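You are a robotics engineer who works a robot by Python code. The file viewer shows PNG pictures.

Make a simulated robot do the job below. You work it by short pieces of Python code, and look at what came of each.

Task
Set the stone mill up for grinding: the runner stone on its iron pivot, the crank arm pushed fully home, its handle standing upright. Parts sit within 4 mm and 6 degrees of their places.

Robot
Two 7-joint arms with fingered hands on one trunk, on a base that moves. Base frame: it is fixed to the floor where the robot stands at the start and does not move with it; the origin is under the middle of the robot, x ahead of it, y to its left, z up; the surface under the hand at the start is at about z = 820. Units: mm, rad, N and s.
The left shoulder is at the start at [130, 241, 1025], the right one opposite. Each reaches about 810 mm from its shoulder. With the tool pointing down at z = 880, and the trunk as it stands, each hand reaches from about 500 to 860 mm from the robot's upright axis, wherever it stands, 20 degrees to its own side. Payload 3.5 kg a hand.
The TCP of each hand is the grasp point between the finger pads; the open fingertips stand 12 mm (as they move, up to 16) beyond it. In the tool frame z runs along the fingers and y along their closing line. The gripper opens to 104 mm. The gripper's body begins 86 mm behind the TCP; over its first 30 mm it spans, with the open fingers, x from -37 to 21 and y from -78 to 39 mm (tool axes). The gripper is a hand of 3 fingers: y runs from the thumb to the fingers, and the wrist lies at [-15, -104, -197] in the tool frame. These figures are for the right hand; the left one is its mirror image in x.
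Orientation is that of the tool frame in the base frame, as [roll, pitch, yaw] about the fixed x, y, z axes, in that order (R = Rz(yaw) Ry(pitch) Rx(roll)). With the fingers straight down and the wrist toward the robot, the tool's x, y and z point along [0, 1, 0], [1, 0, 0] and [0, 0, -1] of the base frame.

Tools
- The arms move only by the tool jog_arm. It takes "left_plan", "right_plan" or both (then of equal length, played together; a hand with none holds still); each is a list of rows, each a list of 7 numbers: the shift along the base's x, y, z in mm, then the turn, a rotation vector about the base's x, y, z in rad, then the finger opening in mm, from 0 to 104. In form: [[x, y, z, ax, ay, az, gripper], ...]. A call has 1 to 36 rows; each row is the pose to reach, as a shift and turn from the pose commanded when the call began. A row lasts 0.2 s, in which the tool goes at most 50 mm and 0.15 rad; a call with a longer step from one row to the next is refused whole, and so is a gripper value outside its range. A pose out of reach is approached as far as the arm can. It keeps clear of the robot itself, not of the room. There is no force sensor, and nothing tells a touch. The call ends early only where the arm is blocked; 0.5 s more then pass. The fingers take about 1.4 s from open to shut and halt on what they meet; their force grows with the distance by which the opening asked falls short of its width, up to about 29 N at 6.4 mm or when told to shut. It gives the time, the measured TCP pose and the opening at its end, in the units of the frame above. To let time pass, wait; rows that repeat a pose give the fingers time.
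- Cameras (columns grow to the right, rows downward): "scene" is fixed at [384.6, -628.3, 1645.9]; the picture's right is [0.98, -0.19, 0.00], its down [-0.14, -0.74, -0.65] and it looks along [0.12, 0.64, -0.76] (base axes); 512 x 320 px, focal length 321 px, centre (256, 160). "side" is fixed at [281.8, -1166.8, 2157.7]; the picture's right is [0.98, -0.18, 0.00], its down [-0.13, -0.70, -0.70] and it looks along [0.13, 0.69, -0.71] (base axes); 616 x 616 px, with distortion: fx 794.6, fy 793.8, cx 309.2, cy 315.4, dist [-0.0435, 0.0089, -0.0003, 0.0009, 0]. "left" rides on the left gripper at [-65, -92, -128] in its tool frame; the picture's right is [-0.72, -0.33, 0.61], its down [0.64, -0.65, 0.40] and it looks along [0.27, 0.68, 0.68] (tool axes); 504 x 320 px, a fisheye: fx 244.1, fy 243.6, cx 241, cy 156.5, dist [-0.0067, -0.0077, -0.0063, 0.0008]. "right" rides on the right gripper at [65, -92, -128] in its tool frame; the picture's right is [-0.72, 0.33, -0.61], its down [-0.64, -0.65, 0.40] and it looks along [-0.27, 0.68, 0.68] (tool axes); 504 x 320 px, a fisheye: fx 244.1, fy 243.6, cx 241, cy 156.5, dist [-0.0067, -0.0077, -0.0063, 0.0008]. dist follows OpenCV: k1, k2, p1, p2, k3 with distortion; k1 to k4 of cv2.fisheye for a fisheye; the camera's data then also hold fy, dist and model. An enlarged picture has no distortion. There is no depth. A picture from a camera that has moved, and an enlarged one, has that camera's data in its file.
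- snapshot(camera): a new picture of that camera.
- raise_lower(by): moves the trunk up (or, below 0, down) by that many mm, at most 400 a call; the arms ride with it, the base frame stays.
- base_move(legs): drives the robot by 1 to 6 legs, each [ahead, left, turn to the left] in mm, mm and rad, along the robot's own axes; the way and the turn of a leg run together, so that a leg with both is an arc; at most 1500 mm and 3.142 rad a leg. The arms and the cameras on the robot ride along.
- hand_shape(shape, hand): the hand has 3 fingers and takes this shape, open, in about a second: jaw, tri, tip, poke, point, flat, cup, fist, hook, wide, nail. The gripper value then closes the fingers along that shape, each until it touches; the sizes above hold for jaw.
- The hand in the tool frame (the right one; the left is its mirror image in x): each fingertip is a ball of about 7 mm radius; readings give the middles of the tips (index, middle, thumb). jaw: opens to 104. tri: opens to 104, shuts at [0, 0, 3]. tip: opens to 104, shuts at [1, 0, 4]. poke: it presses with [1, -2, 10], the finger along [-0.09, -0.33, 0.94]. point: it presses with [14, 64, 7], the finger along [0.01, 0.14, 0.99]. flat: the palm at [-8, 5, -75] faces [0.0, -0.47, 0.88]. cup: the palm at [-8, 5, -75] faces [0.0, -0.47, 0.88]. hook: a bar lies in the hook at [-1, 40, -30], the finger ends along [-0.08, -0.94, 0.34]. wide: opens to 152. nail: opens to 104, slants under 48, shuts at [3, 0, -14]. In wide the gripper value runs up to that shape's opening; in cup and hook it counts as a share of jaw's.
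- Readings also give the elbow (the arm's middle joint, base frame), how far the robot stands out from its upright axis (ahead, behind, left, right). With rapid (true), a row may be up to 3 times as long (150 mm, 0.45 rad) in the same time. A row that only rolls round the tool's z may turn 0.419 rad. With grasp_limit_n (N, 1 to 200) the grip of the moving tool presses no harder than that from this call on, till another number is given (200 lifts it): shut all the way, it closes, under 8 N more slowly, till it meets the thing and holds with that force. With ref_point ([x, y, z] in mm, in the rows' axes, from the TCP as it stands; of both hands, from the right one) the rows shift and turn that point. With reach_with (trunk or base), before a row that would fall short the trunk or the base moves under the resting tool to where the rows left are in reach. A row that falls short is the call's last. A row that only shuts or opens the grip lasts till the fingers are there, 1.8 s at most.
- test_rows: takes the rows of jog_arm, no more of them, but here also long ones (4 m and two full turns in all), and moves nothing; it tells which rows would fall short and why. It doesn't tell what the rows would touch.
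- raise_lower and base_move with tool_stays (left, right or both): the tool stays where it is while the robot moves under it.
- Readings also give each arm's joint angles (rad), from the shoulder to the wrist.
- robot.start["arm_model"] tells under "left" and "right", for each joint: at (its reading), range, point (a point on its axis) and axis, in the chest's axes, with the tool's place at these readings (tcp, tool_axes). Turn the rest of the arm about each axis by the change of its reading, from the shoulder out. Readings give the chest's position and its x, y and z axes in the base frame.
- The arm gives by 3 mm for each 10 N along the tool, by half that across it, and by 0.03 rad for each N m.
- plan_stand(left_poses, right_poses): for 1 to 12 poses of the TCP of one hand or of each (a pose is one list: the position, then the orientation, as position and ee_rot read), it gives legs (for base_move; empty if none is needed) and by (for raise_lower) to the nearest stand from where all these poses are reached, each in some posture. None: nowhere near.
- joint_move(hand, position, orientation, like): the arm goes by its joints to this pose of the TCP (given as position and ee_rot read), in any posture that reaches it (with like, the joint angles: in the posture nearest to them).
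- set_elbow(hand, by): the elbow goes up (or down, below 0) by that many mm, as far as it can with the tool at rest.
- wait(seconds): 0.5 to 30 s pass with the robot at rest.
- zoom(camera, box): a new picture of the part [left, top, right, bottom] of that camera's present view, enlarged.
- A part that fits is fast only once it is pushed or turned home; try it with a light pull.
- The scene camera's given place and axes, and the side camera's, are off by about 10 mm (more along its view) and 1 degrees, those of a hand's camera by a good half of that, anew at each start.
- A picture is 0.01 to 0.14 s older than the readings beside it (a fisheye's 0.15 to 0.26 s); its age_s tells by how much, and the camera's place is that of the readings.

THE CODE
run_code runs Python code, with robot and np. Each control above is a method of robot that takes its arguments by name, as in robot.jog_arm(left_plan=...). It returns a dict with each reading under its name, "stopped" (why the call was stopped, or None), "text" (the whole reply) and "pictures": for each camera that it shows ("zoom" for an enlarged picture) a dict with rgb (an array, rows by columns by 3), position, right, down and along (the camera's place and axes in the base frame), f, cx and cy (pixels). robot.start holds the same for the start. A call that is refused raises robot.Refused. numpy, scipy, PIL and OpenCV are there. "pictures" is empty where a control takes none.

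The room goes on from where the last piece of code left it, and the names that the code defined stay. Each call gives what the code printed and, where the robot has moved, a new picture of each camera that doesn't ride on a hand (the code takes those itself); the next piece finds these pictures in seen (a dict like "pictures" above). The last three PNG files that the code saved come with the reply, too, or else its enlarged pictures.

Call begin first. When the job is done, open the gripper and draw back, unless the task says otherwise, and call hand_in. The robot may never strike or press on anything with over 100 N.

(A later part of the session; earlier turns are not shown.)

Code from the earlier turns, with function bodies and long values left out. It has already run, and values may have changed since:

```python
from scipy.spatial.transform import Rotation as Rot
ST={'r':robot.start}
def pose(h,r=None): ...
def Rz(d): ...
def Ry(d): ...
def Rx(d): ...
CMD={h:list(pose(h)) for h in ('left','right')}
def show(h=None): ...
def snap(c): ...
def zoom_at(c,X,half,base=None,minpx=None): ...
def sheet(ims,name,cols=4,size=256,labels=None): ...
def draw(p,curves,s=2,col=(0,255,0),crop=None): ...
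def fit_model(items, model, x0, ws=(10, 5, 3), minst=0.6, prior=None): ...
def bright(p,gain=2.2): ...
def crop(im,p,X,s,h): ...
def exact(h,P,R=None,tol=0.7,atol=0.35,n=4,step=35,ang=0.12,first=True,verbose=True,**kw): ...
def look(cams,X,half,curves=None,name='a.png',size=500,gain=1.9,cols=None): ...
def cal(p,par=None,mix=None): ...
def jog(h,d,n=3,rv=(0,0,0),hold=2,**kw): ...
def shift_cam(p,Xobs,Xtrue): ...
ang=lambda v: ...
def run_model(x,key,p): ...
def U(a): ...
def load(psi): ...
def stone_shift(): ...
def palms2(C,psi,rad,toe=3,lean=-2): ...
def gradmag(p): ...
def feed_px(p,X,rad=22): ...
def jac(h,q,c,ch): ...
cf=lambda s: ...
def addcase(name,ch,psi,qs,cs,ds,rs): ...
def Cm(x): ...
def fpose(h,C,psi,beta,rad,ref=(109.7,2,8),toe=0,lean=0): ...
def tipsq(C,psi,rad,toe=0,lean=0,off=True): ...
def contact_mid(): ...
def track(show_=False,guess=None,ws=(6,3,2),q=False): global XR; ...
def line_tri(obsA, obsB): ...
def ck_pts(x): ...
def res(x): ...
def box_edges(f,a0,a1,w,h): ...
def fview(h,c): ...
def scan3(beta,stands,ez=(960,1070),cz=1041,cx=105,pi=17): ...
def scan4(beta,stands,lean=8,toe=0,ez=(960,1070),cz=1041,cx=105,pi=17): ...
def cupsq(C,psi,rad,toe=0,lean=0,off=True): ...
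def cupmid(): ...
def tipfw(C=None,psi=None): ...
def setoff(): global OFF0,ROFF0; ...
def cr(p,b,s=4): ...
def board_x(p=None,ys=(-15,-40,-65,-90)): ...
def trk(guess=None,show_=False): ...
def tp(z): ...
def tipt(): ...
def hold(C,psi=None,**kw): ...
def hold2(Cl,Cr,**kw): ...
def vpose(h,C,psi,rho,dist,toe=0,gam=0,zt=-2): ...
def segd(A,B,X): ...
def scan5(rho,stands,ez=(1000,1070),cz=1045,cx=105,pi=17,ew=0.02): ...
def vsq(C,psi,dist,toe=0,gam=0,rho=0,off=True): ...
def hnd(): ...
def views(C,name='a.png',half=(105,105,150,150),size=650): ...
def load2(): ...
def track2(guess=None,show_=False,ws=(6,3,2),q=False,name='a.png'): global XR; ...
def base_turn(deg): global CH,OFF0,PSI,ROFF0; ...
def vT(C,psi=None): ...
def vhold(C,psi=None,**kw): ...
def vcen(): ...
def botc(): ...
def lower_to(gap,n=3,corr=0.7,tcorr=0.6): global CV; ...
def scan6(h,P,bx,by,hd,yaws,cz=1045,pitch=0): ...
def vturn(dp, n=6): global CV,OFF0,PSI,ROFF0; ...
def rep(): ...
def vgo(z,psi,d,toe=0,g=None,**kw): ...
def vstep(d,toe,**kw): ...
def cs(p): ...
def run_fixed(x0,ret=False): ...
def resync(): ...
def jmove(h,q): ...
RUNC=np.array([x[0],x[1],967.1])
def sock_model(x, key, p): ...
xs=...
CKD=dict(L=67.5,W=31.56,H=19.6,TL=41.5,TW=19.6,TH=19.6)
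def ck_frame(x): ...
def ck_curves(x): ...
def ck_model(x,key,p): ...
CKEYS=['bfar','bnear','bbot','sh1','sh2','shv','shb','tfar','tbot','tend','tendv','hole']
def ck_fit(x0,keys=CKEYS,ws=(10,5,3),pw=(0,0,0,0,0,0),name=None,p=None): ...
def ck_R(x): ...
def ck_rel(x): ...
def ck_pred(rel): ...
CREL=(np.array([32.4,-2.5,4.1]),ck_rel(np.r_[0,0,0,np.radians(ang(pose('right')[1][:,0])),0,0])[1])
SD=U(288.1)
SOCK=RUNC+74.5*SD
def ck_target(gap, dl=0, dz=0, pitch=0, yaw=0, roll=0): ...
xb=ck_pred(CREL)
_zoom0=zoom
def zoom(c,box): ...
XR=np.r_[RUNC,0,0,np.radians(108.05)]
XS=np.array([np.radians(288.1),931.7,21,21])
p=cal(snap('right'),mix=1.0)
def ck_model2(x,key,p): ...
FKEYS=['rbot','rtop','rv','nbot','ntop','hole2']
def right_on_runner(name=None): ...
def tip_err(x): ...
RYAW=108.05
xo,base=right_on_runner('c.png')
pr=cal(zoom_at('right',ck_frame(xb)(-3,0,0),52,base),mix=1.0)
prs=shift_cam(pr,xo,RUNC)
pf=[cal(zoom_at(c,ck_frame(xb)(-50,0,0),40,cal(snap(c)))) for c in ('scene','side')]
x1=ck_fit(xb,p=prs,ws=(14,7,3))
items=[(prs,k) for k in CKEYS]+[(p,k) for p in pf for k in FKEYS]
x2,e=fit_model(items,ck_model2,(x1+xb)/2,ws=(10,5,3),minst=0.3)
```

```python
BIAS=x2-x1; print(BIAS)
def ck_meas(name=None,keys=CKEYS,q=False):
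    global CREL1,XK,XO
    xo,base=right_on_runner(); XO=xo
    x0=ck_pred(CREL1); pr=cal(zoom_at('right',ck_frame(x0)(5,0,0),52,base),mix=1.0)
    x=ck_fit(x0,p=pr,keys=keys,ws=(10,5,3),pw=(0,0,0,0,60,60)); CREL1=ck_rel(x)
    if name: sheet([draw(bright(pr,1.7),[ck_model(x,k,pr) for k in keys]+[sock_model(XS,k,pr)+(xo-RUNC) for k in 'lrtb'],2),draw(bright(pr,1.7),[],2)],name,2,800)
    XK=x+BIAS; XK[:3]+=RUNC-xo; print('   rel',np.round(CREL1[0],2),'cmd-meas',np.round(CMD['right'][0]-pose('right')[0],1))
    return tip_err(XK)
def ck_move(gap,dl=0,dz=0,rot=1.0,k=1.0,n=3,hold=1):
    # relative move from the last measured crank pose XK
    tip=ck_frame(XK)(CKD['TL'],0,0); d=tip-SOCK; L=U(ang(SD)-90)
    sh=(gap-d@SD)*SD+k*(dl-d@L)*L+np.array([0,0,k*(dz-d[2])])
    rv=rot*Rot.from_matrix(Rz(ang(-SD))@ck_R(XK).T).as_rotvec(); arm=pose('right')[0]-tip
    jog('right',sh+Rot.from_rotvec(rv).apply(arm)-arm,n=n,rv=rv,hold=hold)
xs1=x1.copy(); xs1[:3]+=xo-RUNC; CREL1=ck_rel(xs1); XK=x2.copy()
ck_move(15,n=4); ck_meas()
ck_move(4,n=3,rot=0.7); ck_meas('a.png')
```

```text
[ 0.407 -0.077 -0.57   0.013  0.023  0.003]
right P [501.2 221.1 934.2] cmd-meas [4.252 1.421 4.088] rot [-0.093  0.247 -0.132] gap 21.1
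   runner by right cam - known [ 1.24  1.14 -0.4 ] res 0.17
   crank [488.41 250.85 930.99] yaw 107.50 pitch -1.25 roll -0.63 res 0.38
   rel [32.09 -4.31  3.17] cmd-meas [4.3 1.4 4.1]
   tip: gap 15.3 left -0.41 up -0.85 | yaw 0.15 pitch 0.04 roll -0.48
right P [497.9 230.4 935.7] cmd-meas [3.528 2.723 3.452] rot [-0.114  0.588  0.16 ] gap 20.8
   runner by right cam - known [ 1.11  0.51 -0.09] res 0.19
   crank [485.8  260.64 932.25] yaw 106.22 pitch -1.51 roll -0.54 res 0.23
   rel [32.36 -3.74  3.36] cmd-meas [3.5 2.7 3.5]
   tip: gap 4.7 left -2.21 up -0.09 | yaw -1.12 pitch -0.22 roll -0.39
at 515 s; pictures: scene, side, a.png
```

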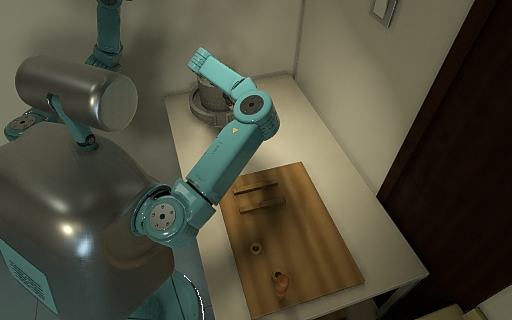

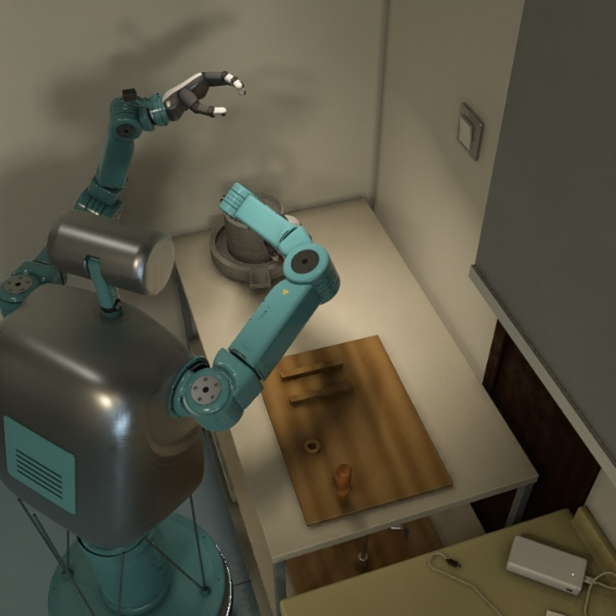

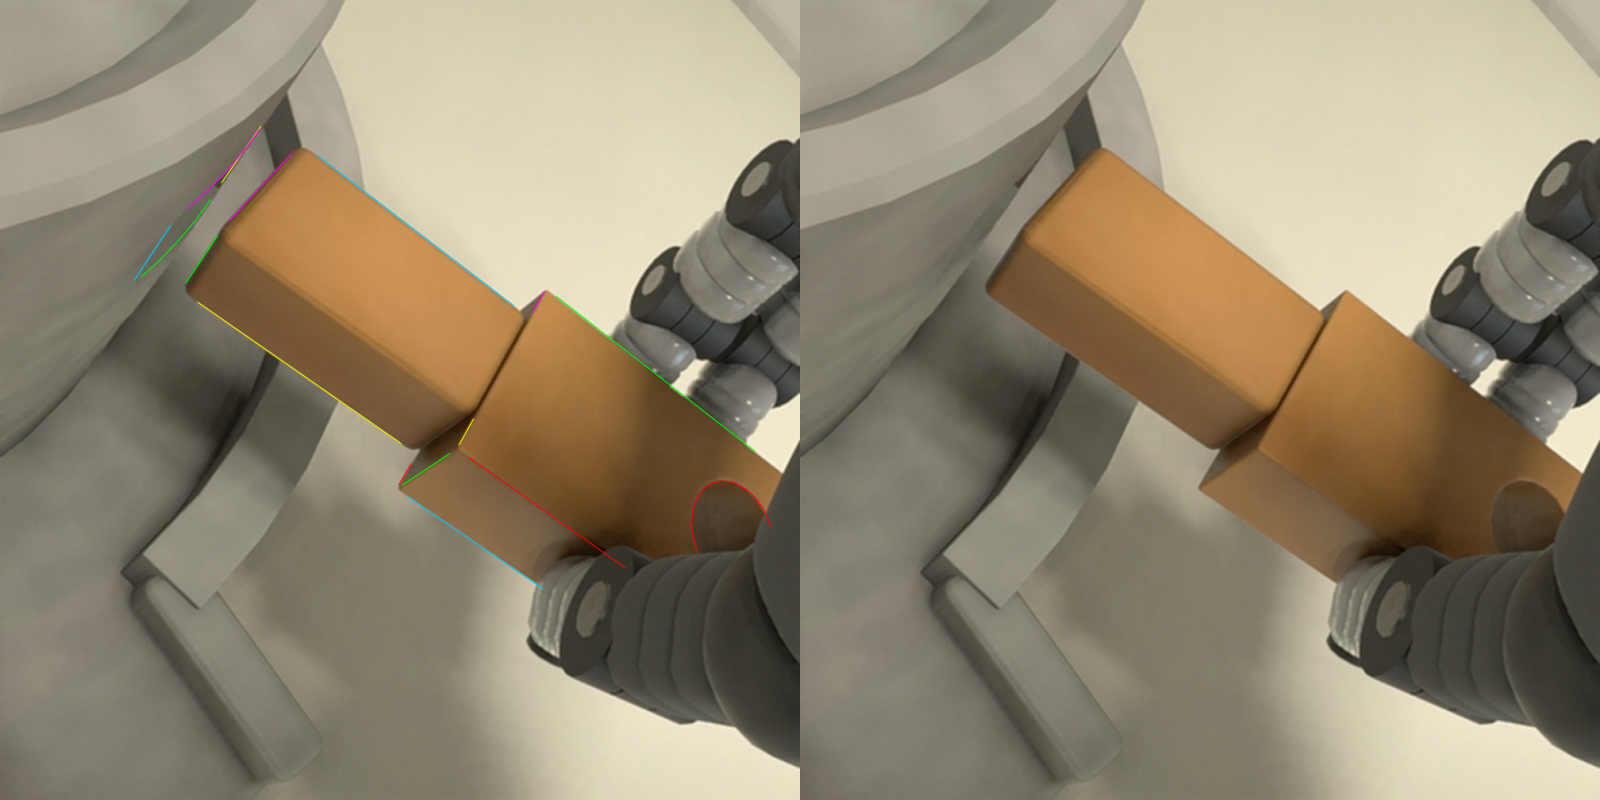

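```python
ck_move(2.5,n=2,rot=0.5,k=0.85); e=ck_meas()
if max(abs(e[1]),abs(e[2]))>0.5:
    ck_move(1.5,n=2,rot=0.3,k=0.8); e=ck_meas()
e=ck_meas('a.png'); print(ST['r']['right_fingertips'])
```

```text
right P [496.1 234.1 935.4] cmd-meas [3.562 0.744 3.674] rot [-0.184  0.36   0.377] gap 20.8
   runner by right cam - known [ 0.41  2.08 -0.99] res 0.20
   crank [483.81 264.24 932.07] yaw 106.58 pitch -1.28 roll -0.22 res 0.38
   rel [32.33 -3.73  3.39] cmd-meas [3.6 0.7 3.7]
   tip: gap 2.3 left -1.37 up 0.80 | yaw -0.77 pitch 0.01 roll -0.07
right P [494.6 233.5 936.1] cmd-meas [4.037 1.893 2.336] rot [-0.212  0.433  0.035] gap 20.8
   runner by right cam - known [-1.07  0.2  -0.13] res 0.20
   crank [481.81 263.59 933.02] yaw 107.24 pitch -1.17 roll -0.57 res 0.40
   rel [32.45 -3.91  3.14] cmd-meas [4.  1.9 2.3]
   tip: gap 1.0 left -0.77 up 0.96 | yaw -0.10 pitch 0.12 roll -0.42
   runner by right cam - known [-1.07  0.2  -0.13] res 0.20
   crank [481.83 263.6  933.  ] yaw 107.25 pitch -1.16 roll -0.55 res 0.40
   rel [32.46 -3.88  3.16] cmd-meas [4.  1.9 2.3]
   tip: gap 1.0 left -0.80 up 0.95 | yaw -0.10 pitch 0.13 roll -0.39
[[8.2, 17.1, 3.9], [-9.3, 18.0, 3.2], [-0.2, -23.2, 3.0]]
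at 517 s; pictures: scene, side, a.png
```

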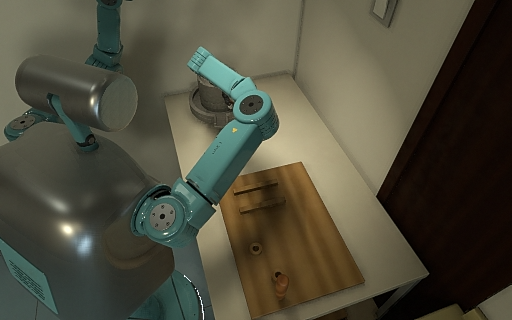

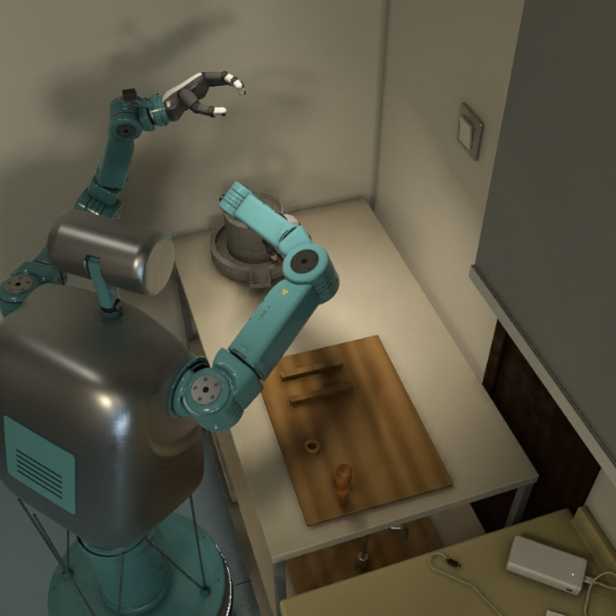

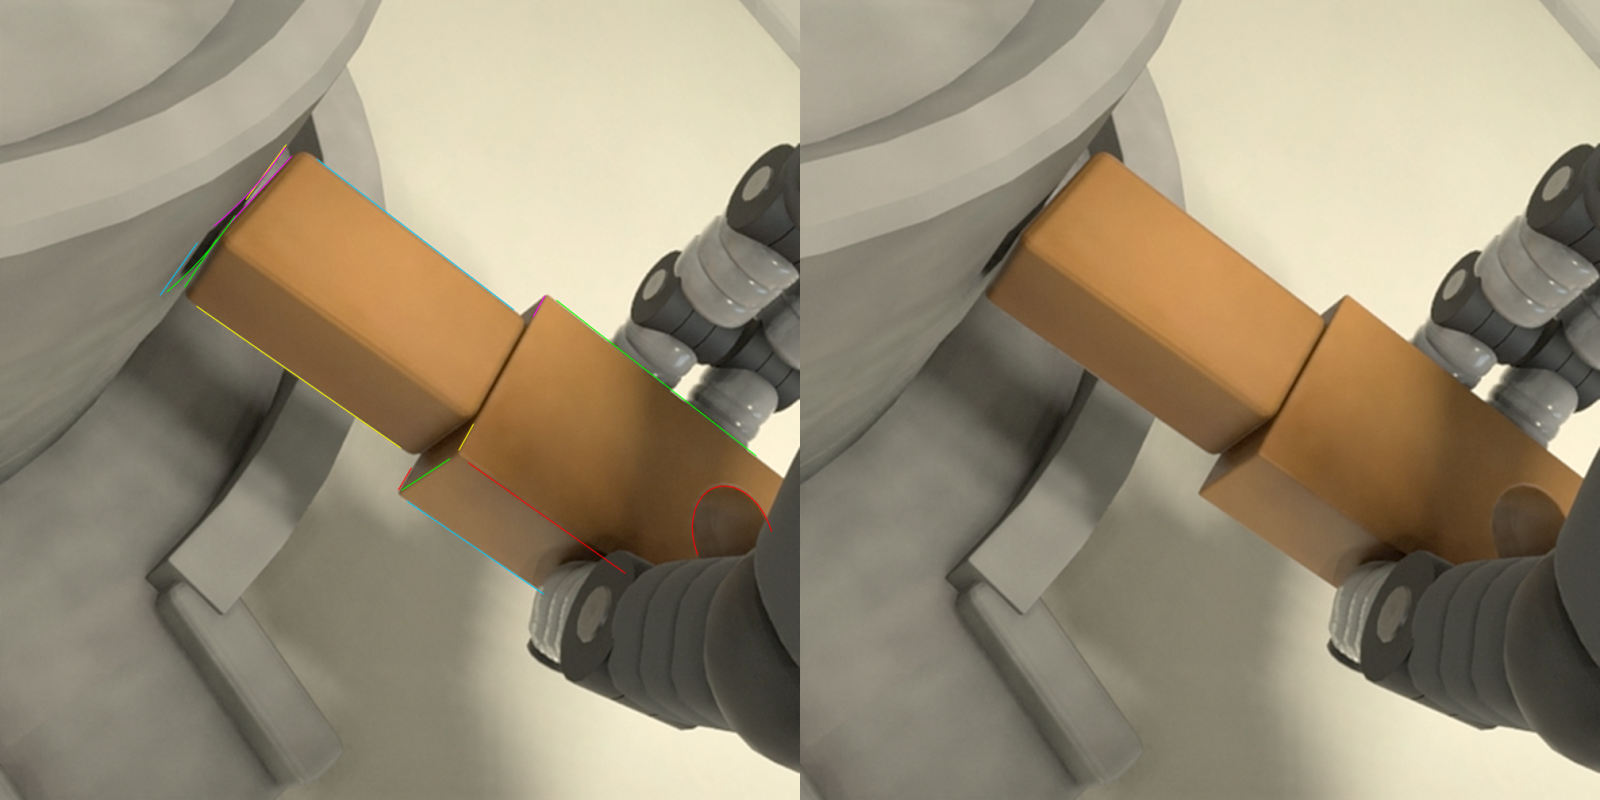

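```python
ck_move(1.0,n=1,rot=0,k=1.0,hold=1); e=ck_meas()
ck_move(-5,n=3,rot=0,k=0.7)
K2=[k for k in CKEYS if k not in ('tend','tendv')]
e=ck_meas('a.png',keys=K2); print(ST['r']['right_fingertips'])
```

```text
right P [493.5 234.8 934.3] cmd-meas [4.384 0.338 3.185] rot [-0.212  0.433  0.035] gap 20.8
   runner by right cam - known [-0.3   1.73 -1.45] res 0.20
   crank [480.78 264.86 931.14] yaw 107.24 pitch -1.12 roll -0.52 res 0.38
   rel [32.41 -3.85  3.22] cmd-meas [4.4 0.3 3.2]
   tip: gap 0.7 left 1.02 up 0.44 | yaw -0.11 pitch 0.17 roll -0.37
right P [494.2 236.6 934.6] cmd-meas [2.597 4.156 2.577] rot [-0.226  0.488  0.322] gap 20.7
   runner by right cam - known [0.1  1.51 0.73] res 0.19
   crank [481.73 265.56 931.23] yaw 108.01 pitch -1.03 roll -0.38 res 0.20
   rel [31.26 -4.08  3.41] cmd-meas [2.6 4.2 2.6]
   tip: gap -0.0 left 0.78 up -1.58 | yaw 0.66 pitch 0.26 roll -0.23
[[8.2, 17.1, 3.9], [-9.3, 18.0, 3.2], [-0.8, -23.3, 2.5]]
at 518 s; pictures: scene, side, a.png
```

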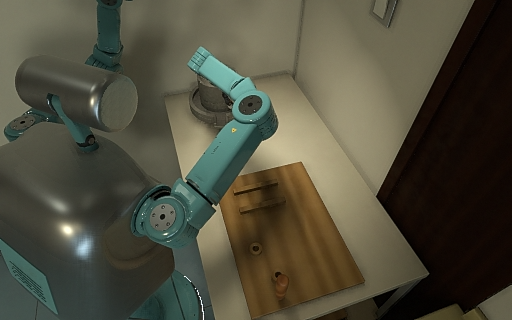

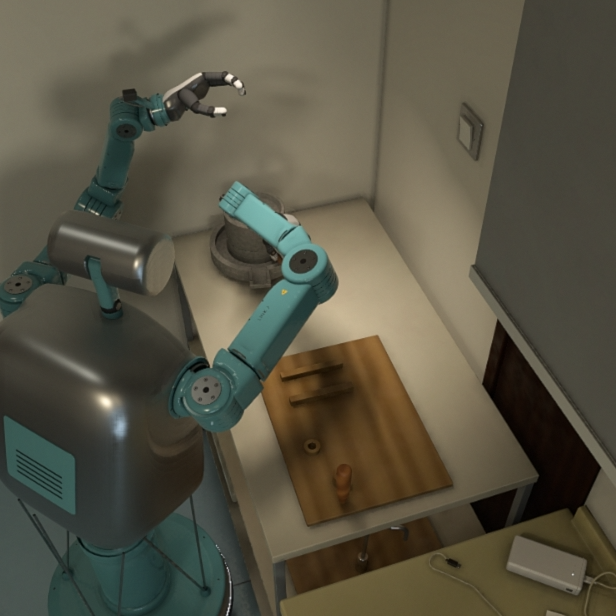

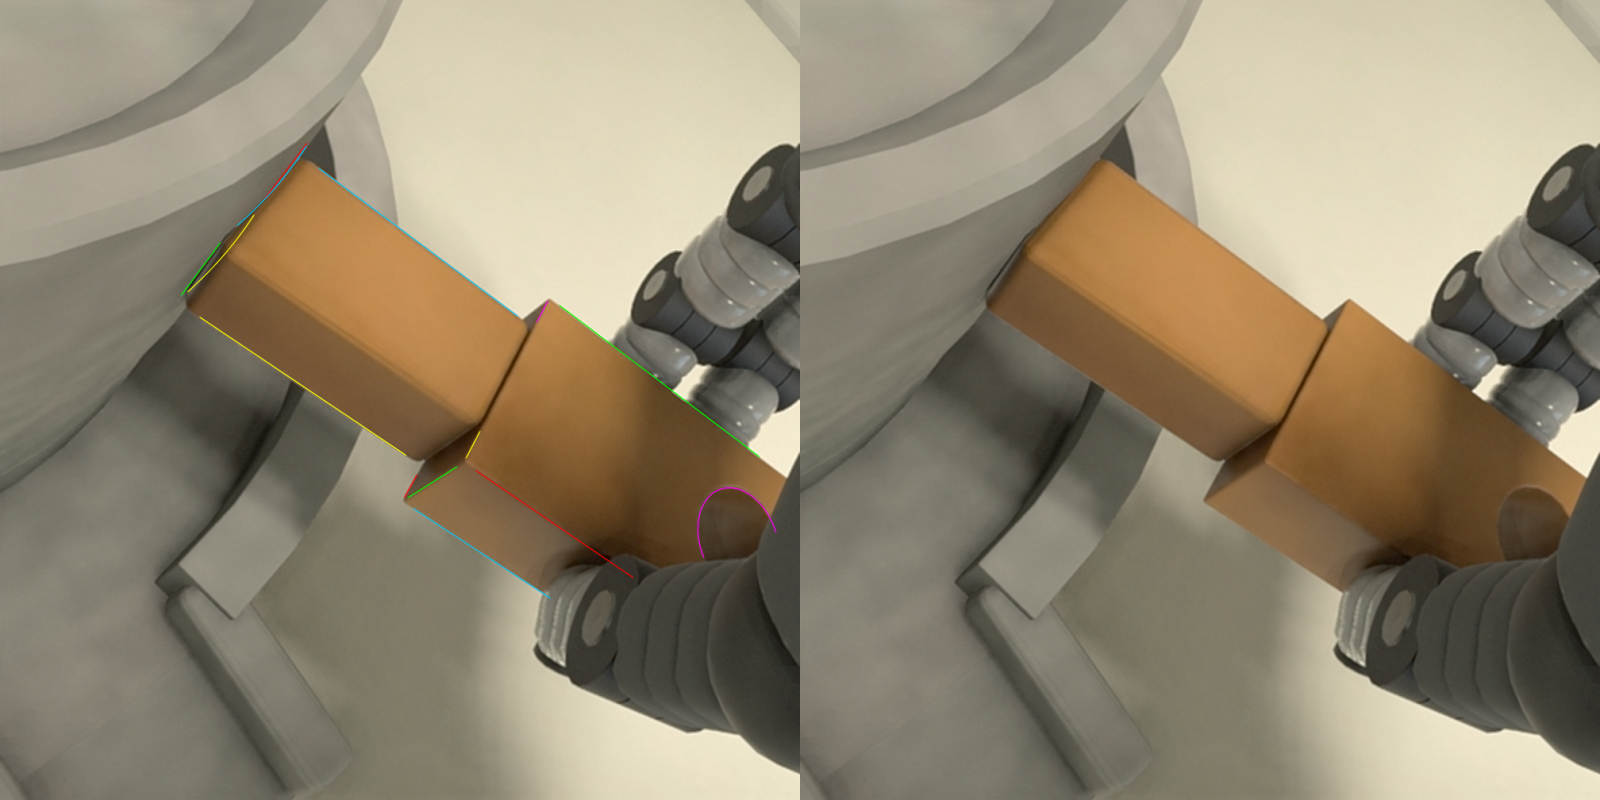

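```python
L_=U(198.1)
jog('right',4.0*SD,n=1,hold=0)
jog('right',-0.6*L_+[0,0,1.3],n=1,hold=1); e=ck_meas('a.png')
```

```text
right P [493.6 235.9 934.7] cmd-meas [4.44  1.054 2.477] rot [-0.251  0.362  0.035] gap 20.7
right P [494.2 234.1 935.1] cmd-meas [4.41  3.041 3.377] rot [-0.267  0.416 -0.079] gap 20.7
   runner by right cam - known [0.49 0.1  1.17] res 0.20
   crank [481.47 264.04 932.05] yaw 107.31 pitch -0.95 roll -0.31 res 0.38
   rel [32.3  -3.82  3.14] cmd-meas [4.4 3.  3.4]
   tip: gap -0.1 left 0.91 up -1.13 | yaw -0.03 pitch 0.34 roll -0.16
at 519 s; pictures: scene, side, a.png
```

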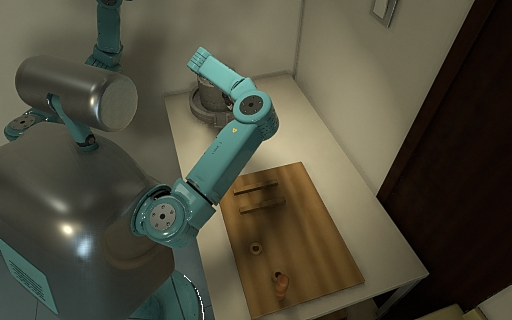

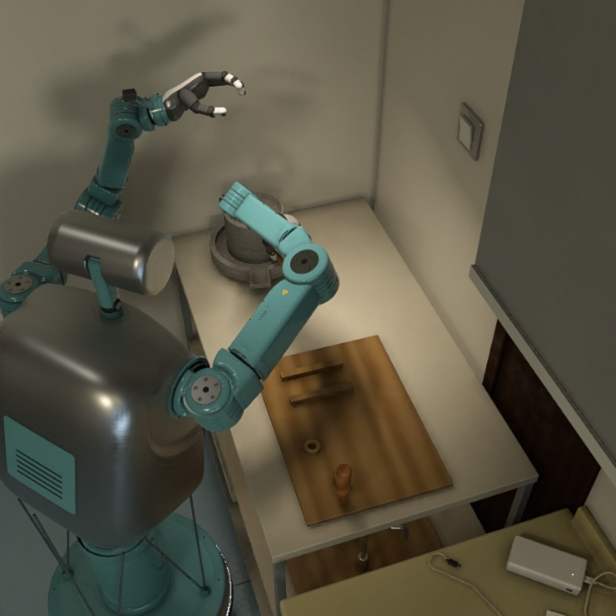

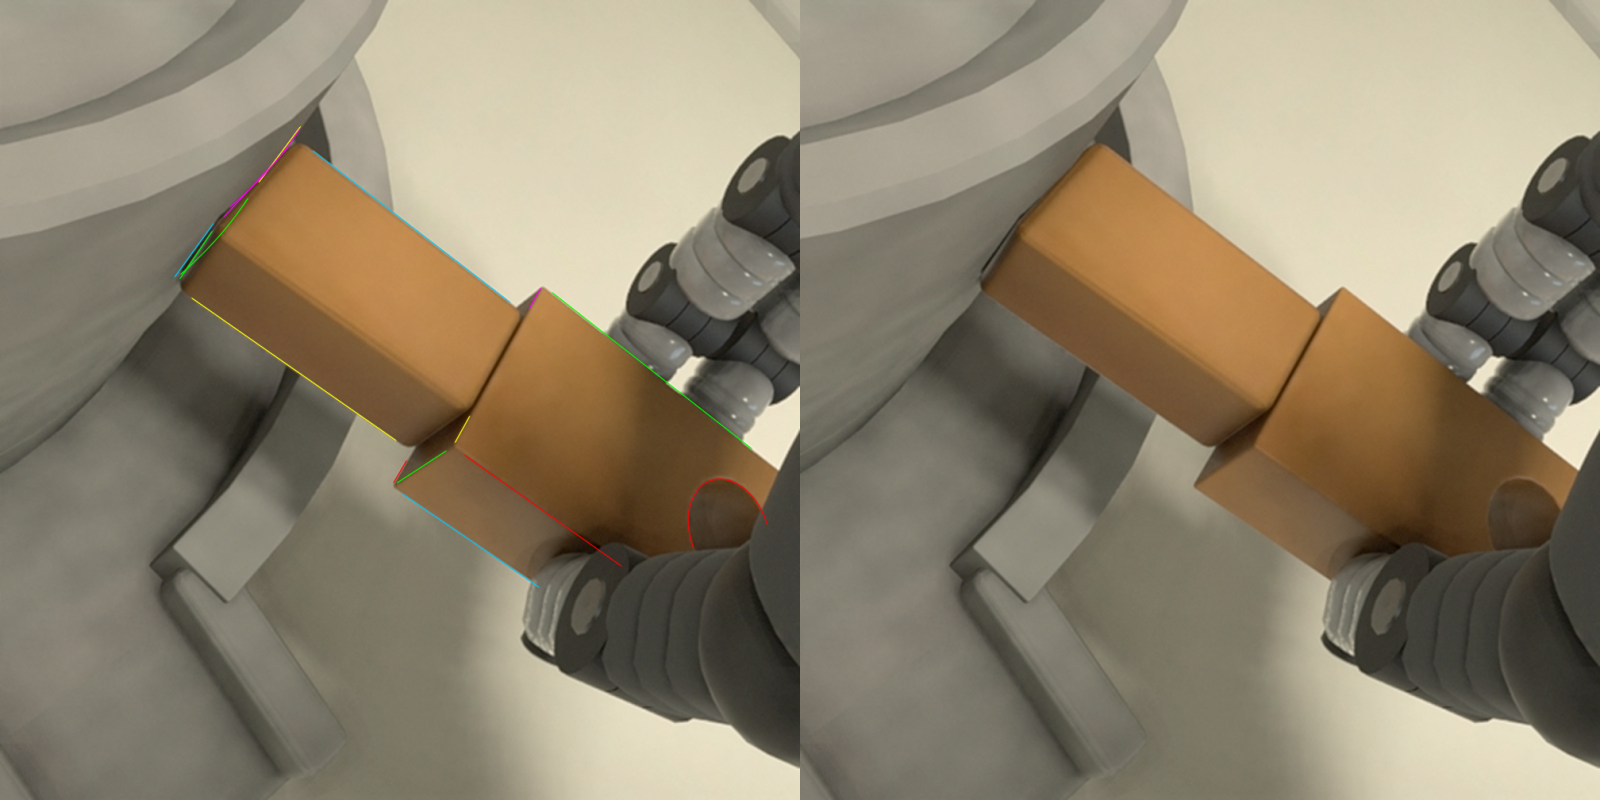

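```python
jog('right',2.0*SD,n=1,hold=1); e=ck_meas()
for i in range(3):
    if max(abs(e[1]),abs(e[2]))<0.45: break
    ck_move(1.2,n=1,rot=0,k=0.7,hold=1); e=ck_meas()
e=ck_meas('a.png')
```

```text
right P [496.4 234.2 934.9] cmd-meas [2.832 1.04  3.577] rot [-0.345  0.275  0.035] gap 20.4
   runner by right cam - known [2.3  1.25 0.08] res 0.19
   crank [484.49 265.25 931.69] yaw 105.18 pitch -1.04 roll -0.11 res 0.40
   rel [33.12 -2.79  3.38] cmd-meas [2.8 1.  3.6]
   tip: gap 0.2 left -1.79 up -0.47 | yaw -2.16 pitch 0.26 roll 0.04
right P [494.3 233.3 936.1] cmd-meas [4.043 0.635 2.705] rot [-0.235  0.307  0.035] gap 20.9
   runner by right cam - known [-0.3   1.98 -0.08] res 0.19
   crank [482.68 264.21 932.57] yaw 105.06 pitch -1.33 roll 0.12 res 0.22
   rel [32.91 -2.55  3.64] cmd-meas [4.  0.6 2.7]
   tip: gap 2.2 left -2.09 up 0.36 | yaw -2.29 pitch -0.03 roll 0.27
right P [492.1 234.1 935.6] cmd-meas [4.555 0.288 2.952] rot [-0.235  0.307  0.035] gap 20.8
   runner by right cam - known [-1.    2.41 -0.35] res 0.20
   crank [480.16 264.76 932.29] yaw 105.58 pitch -1.32 roll 0.17 res 0.38
   rel [32.76 -2.92  3.41] cmd-meas [4.6 0.3 3. ]
   tip: gap 1.5 left -0.01 up 0.36 | yaw -1.76 pitch -0.03 roll 0.33
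   runner by right cam - known [-0.98  2.42 -0.35] res 0.19
   crank [480.27 264.74 932.21] yaw 105.55 pitch -1.39 roll 0.38 res 0.34
   rel [32.71 -2.83  3.5 ] cmd-meas [4.6 0.3 3. ]
   tip: gap 1.5 left -0.11 up 0.22 | yaw -1.80 pitch -0.10 roll 0.53
at 522 s; pictures: scene, side, a.png
```

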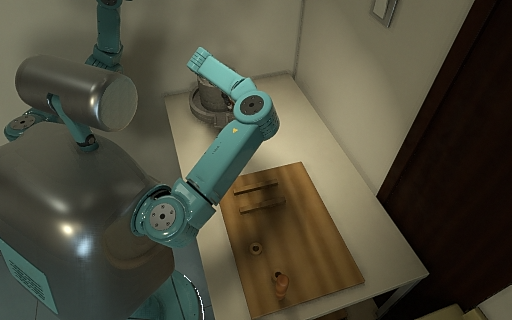

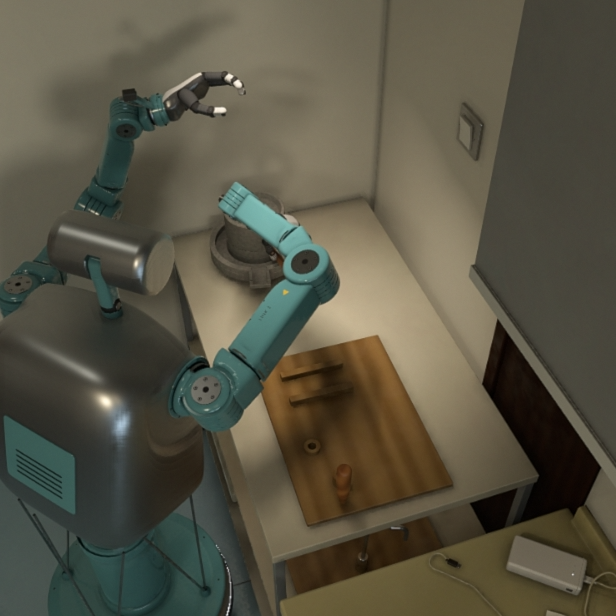

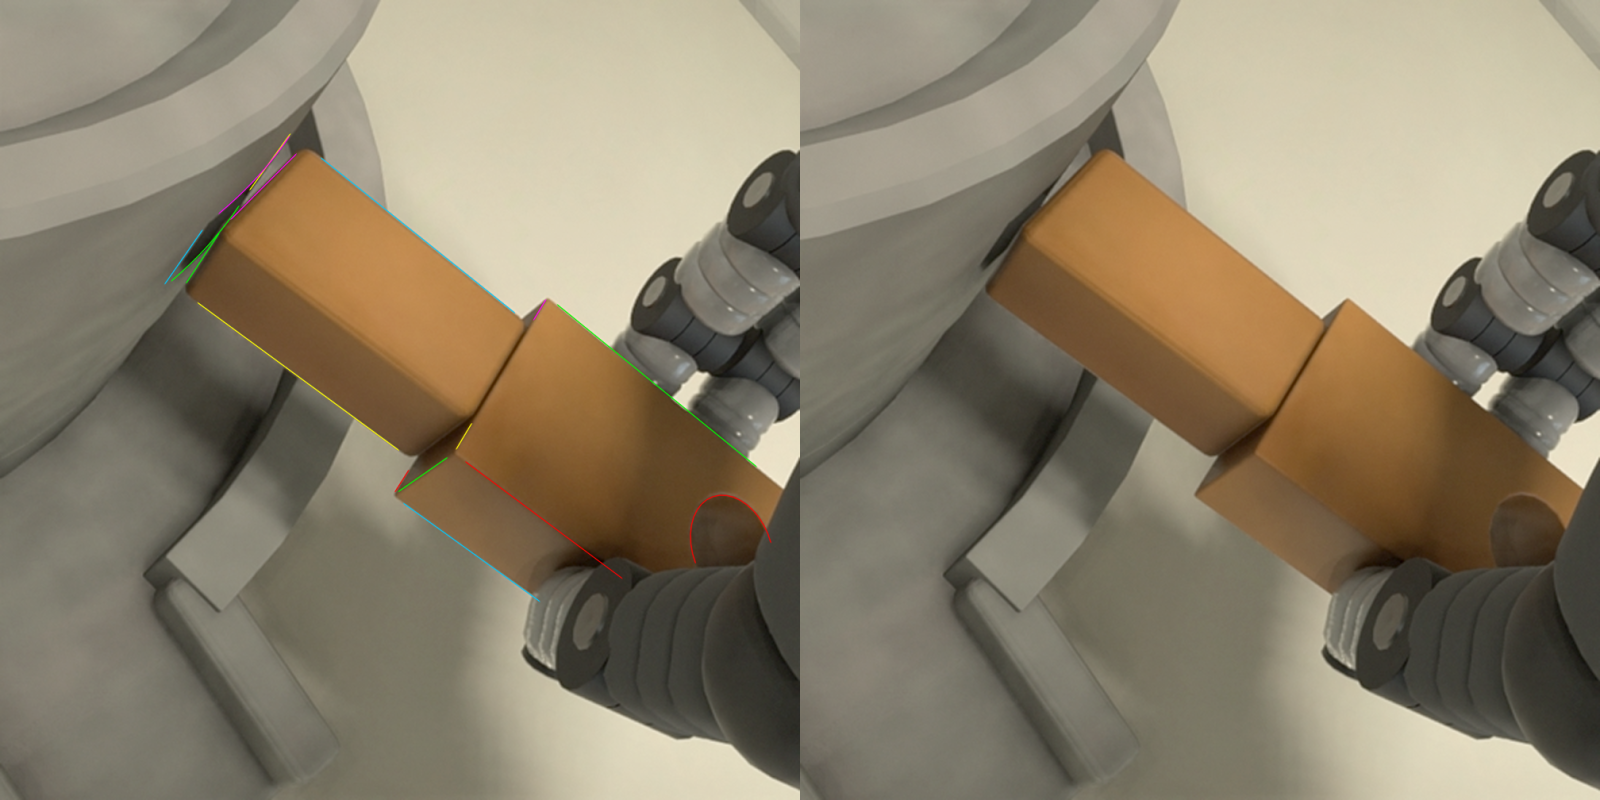

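```python
jog('right',-4.0*SD+[0,0,0.2],n=2,hold=1); e=ck_meas('a.png',keys=K2)
```

```text
right P [492.5 235.7 935.1] cmd-meas [2.912 2.49  3.652] rot [-0.345  0.275  0.035] gap 20.8
   runner by right cam - known [ 1.14  0.15 -0.41] res 0.20
   crank [480.77 266.13 932.07] yaw 105.81 pitch -0.23 roll 0.37 res 0.20
   rel [32.48 -2.79  3.2 ] cmd-meas [2.9 2.5 3.7]
   tip: gap -2.5 left 0.49 up 0.99 | yaw -1.53 pitch 1.06 roll 0.53
at 523 s; pictures: scene, side, a.png
```

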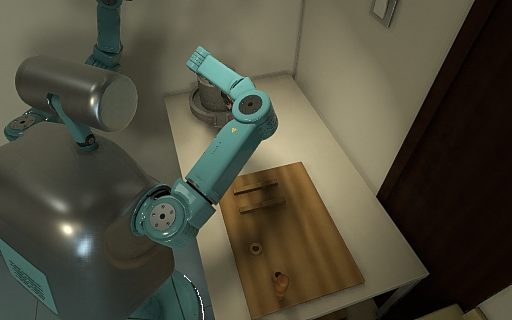

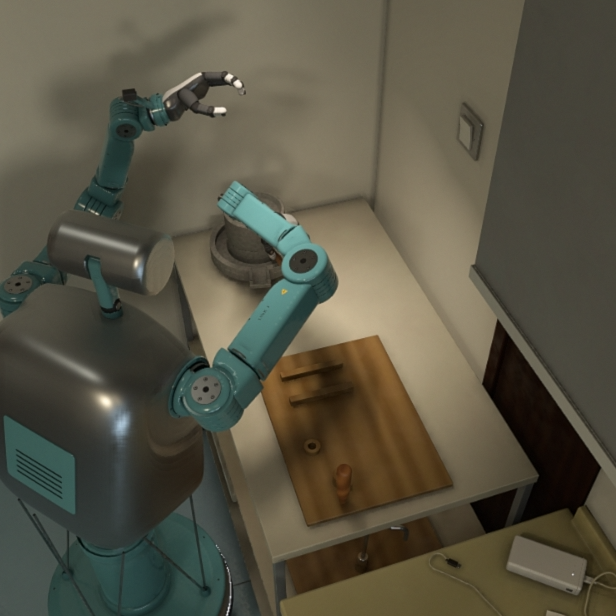

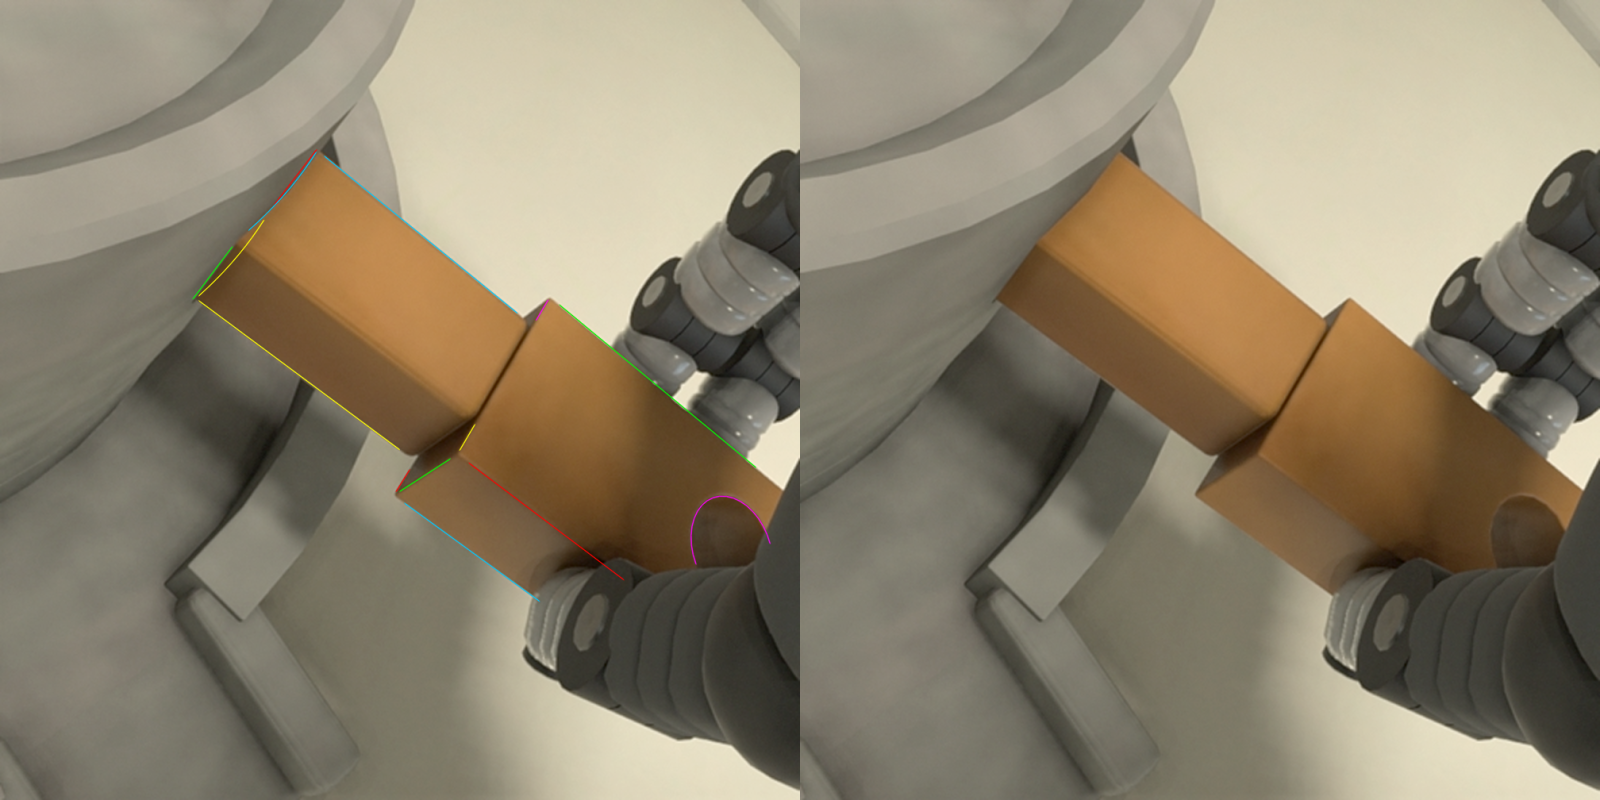

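```python
K3=['bfar','bnear','bbot','sh1','sh2','shv','shb','hole']
def push_rep():
    d=CMD['right'][0]-pose('right')[0]; print('   push %.1f left %.1f up %.1f'%(-d@SD,d@L_,d[2]),ST['r']['right_fingertips'])
push_rep()
rv=np.radians([0,0,1.4]); tip=ck_frame(XK)(CKD['TL'],0,0); arm=pose('right')[0]-tip
jog('right',-9*SD+Rot.from_rotvec(rv).apply(arm)-arm,n=3,rv=rv,hold=1); push_rep(); e=ck_meas(keys=K3)
jog('right',-12*SD,n=3,hold=1); push_rep(); e=ck_meas('a.png',keys=K3)
```

```text
push 1.5 left -3.5 up 3.7 [[9.2, 16.8, 4.8], [-9.3, 18.5, 4.2], [0.6, -23.6, 3.3]]
right P [491.1 246.7 936.2] cmd-meas [3.218 0.659 2.552] rot [-0.202  0.554  0.003] gap 20.3
   push -0.4 left -3.3 up 2.6 [[9.2, 16.8, 4.8], [-9.3, 18.5, 4.2], [0.0, -23.2, 3.6]]
   runner by right cam - known [-0.86  3.44 -0.09] res 0.22
   crank [478.61 276.54 932.91] yaw 107.47 pitch -0.52 roll 0.18 res 0.21
   rel [32.21 -2.89  3.32] cmd-meas [3.2 0.7 2.6]
   tip: gap -9.3 left -0.38 up 1.29 | yaw 0.13 pitch 0.77 roll 0.34
right P [486.3 257.9 935.2] cmd-meas [4.29  0.866 3.552] rot [-0.257  0.536  0.003] gap 20.3
   push -0.5 left -4.3 up 3.6 [[9.2, 16.8, 4.8], [-9.3, 18.5, 4.2], [0.0, -23.2, 3.6]]
   runner by right cam - known [-0.32  0.9   0.47] res 0.20
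   crank [473.81 287.57 932.69] yaw 107.74 pitch 0.96 roll 0.28 res 0.22
   rel [32.05 -2.93  2.57] cmd-meas [4.3 0.9 3.6]
   tip: gap -23.8 left 0.68 up 1.58 | yaw 0.40 pitch 2.25 roll 0.43
at 525 s; pictures: scene, side, a.png
```

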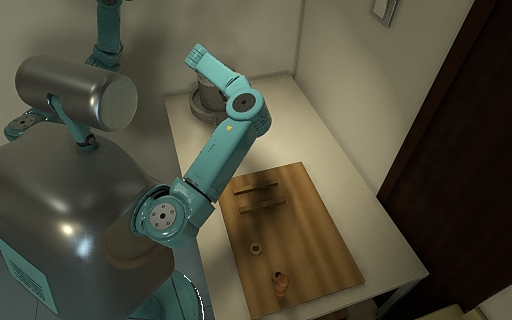

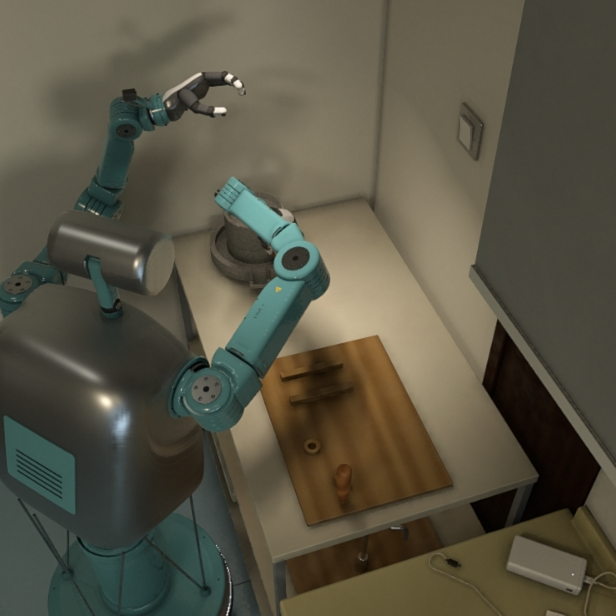

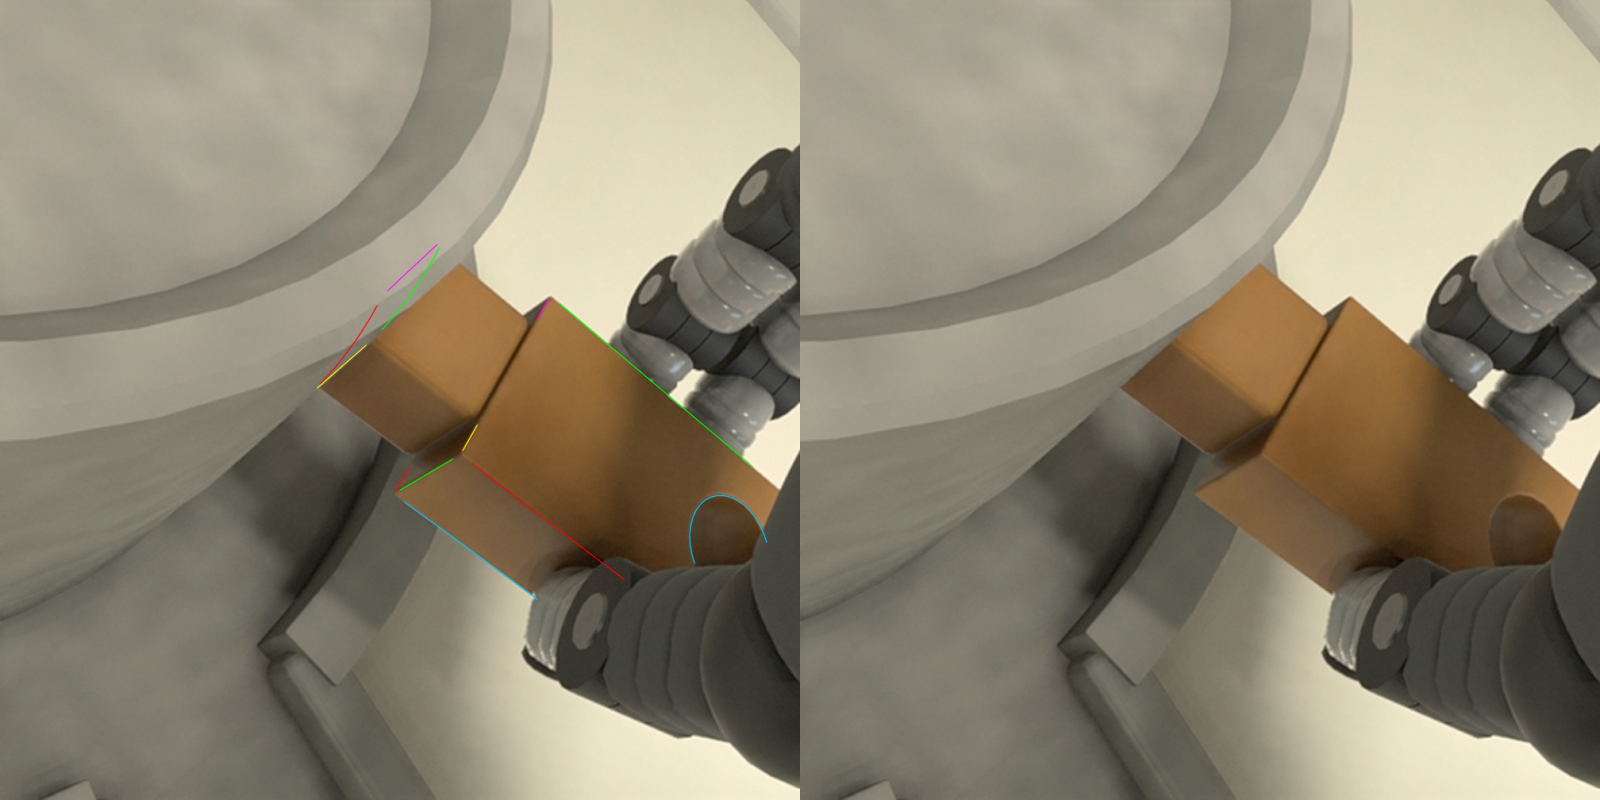

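```python
K4=['bfar','bnear','bbot','sh1','shv','hole']
for d in (9,5,4):
    jog('right',-d*SD,n=2,hold=1); push_rep(); e=ck_meas(keys=K4)
e=ck_meas('a.png',keys=K4)
```

```text
right P [483.9 264.9 935.5] cmd-meas [3.894 2.42  3.252] rot [-0.348  0.448  0.232] gap 20.7
   push 1.1 left -4.5 up 3.3 [[9.1, 17.2, 4.9], [-9.3, 18.5, 4.2], [0.0, -23.2, 3.6]]
   runner by right cam - known [-0.06  2.81  0.41] res 0.19
   crank [471.86 294.72 932.71] yaw 107.03 pitch 0.41 roll 0.30 res 0.19
   rel [32.04 -2.59  2.92] cmd-meas [3.9 2.4 3.3]
   tip: gap -29.5 left 0.63 up 1.27 | yaw -0.31 pitch 1.70 roll 0.45
right P [483.1 271.  936.3] cmd-meas [3.141 1.073 2.452] rot [-0.294  0.465  0.118] gap 20.7
   push 0.0 left -3.3 up 2.5 [[9.1, 17.2, 4.9], [-9.3, 18.5, 4.2], [0.0, -23.2, 3.6]]
   runner by right cam - known [1.13 2.1  0.77] res 0.20
   crank [470.89 300.82 933.38] yaw 107.23 pitch 0.04 roll 0.09 res 0.20
   rel [32.1  -2.68  3.02] cmd-meas [3.1 1.1 2.5]
   tip: gap -36.6 left 0.72 up 1.30 | yaw -0.11 pitch 1.33 roll 0.24
right P [481.7 274.  935.8] cmd-meas [3.298 1.875 2.952] rot [-0.259  0.356  0.117] gap 20.7
   push 0.8 left -3.7 up 3.0 [[9.1, 17.2, 4.9], [-9.3, 18.5, 4.2], [0.0, -23.2, 3.6]]
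   runner by right cam - known [0.29 3.04 0.09] res 0.20
   crank [469.26 303.82 932.96] yaw 107.41 pitch 0.02 roll 0.21 res 0.21
   rel [32.17 -2.9   2.95] cmd-meas [3.3 1.9 3. ]
   tip: gap -38.9 left 0.96 up 1.54 | yaw 0.07 pitch 1.31 roll 0.36
   runner by right cam - known [0.3  3.06 0.09] res 0.19
   crank [469.25 303.83 933.01] yaw 107.42 pitch 0.07 roll 0.20 res 0.24
   rel [32.18 -2.91  2.89] cmd-meas [3.3 1.9 3. ]
   tip: gap -38.9 left 0.98 up 1.63 | yaw 0.07 pitch 1.36 roll 0.35
at 528 s; pictures: scene, side, a.png
```

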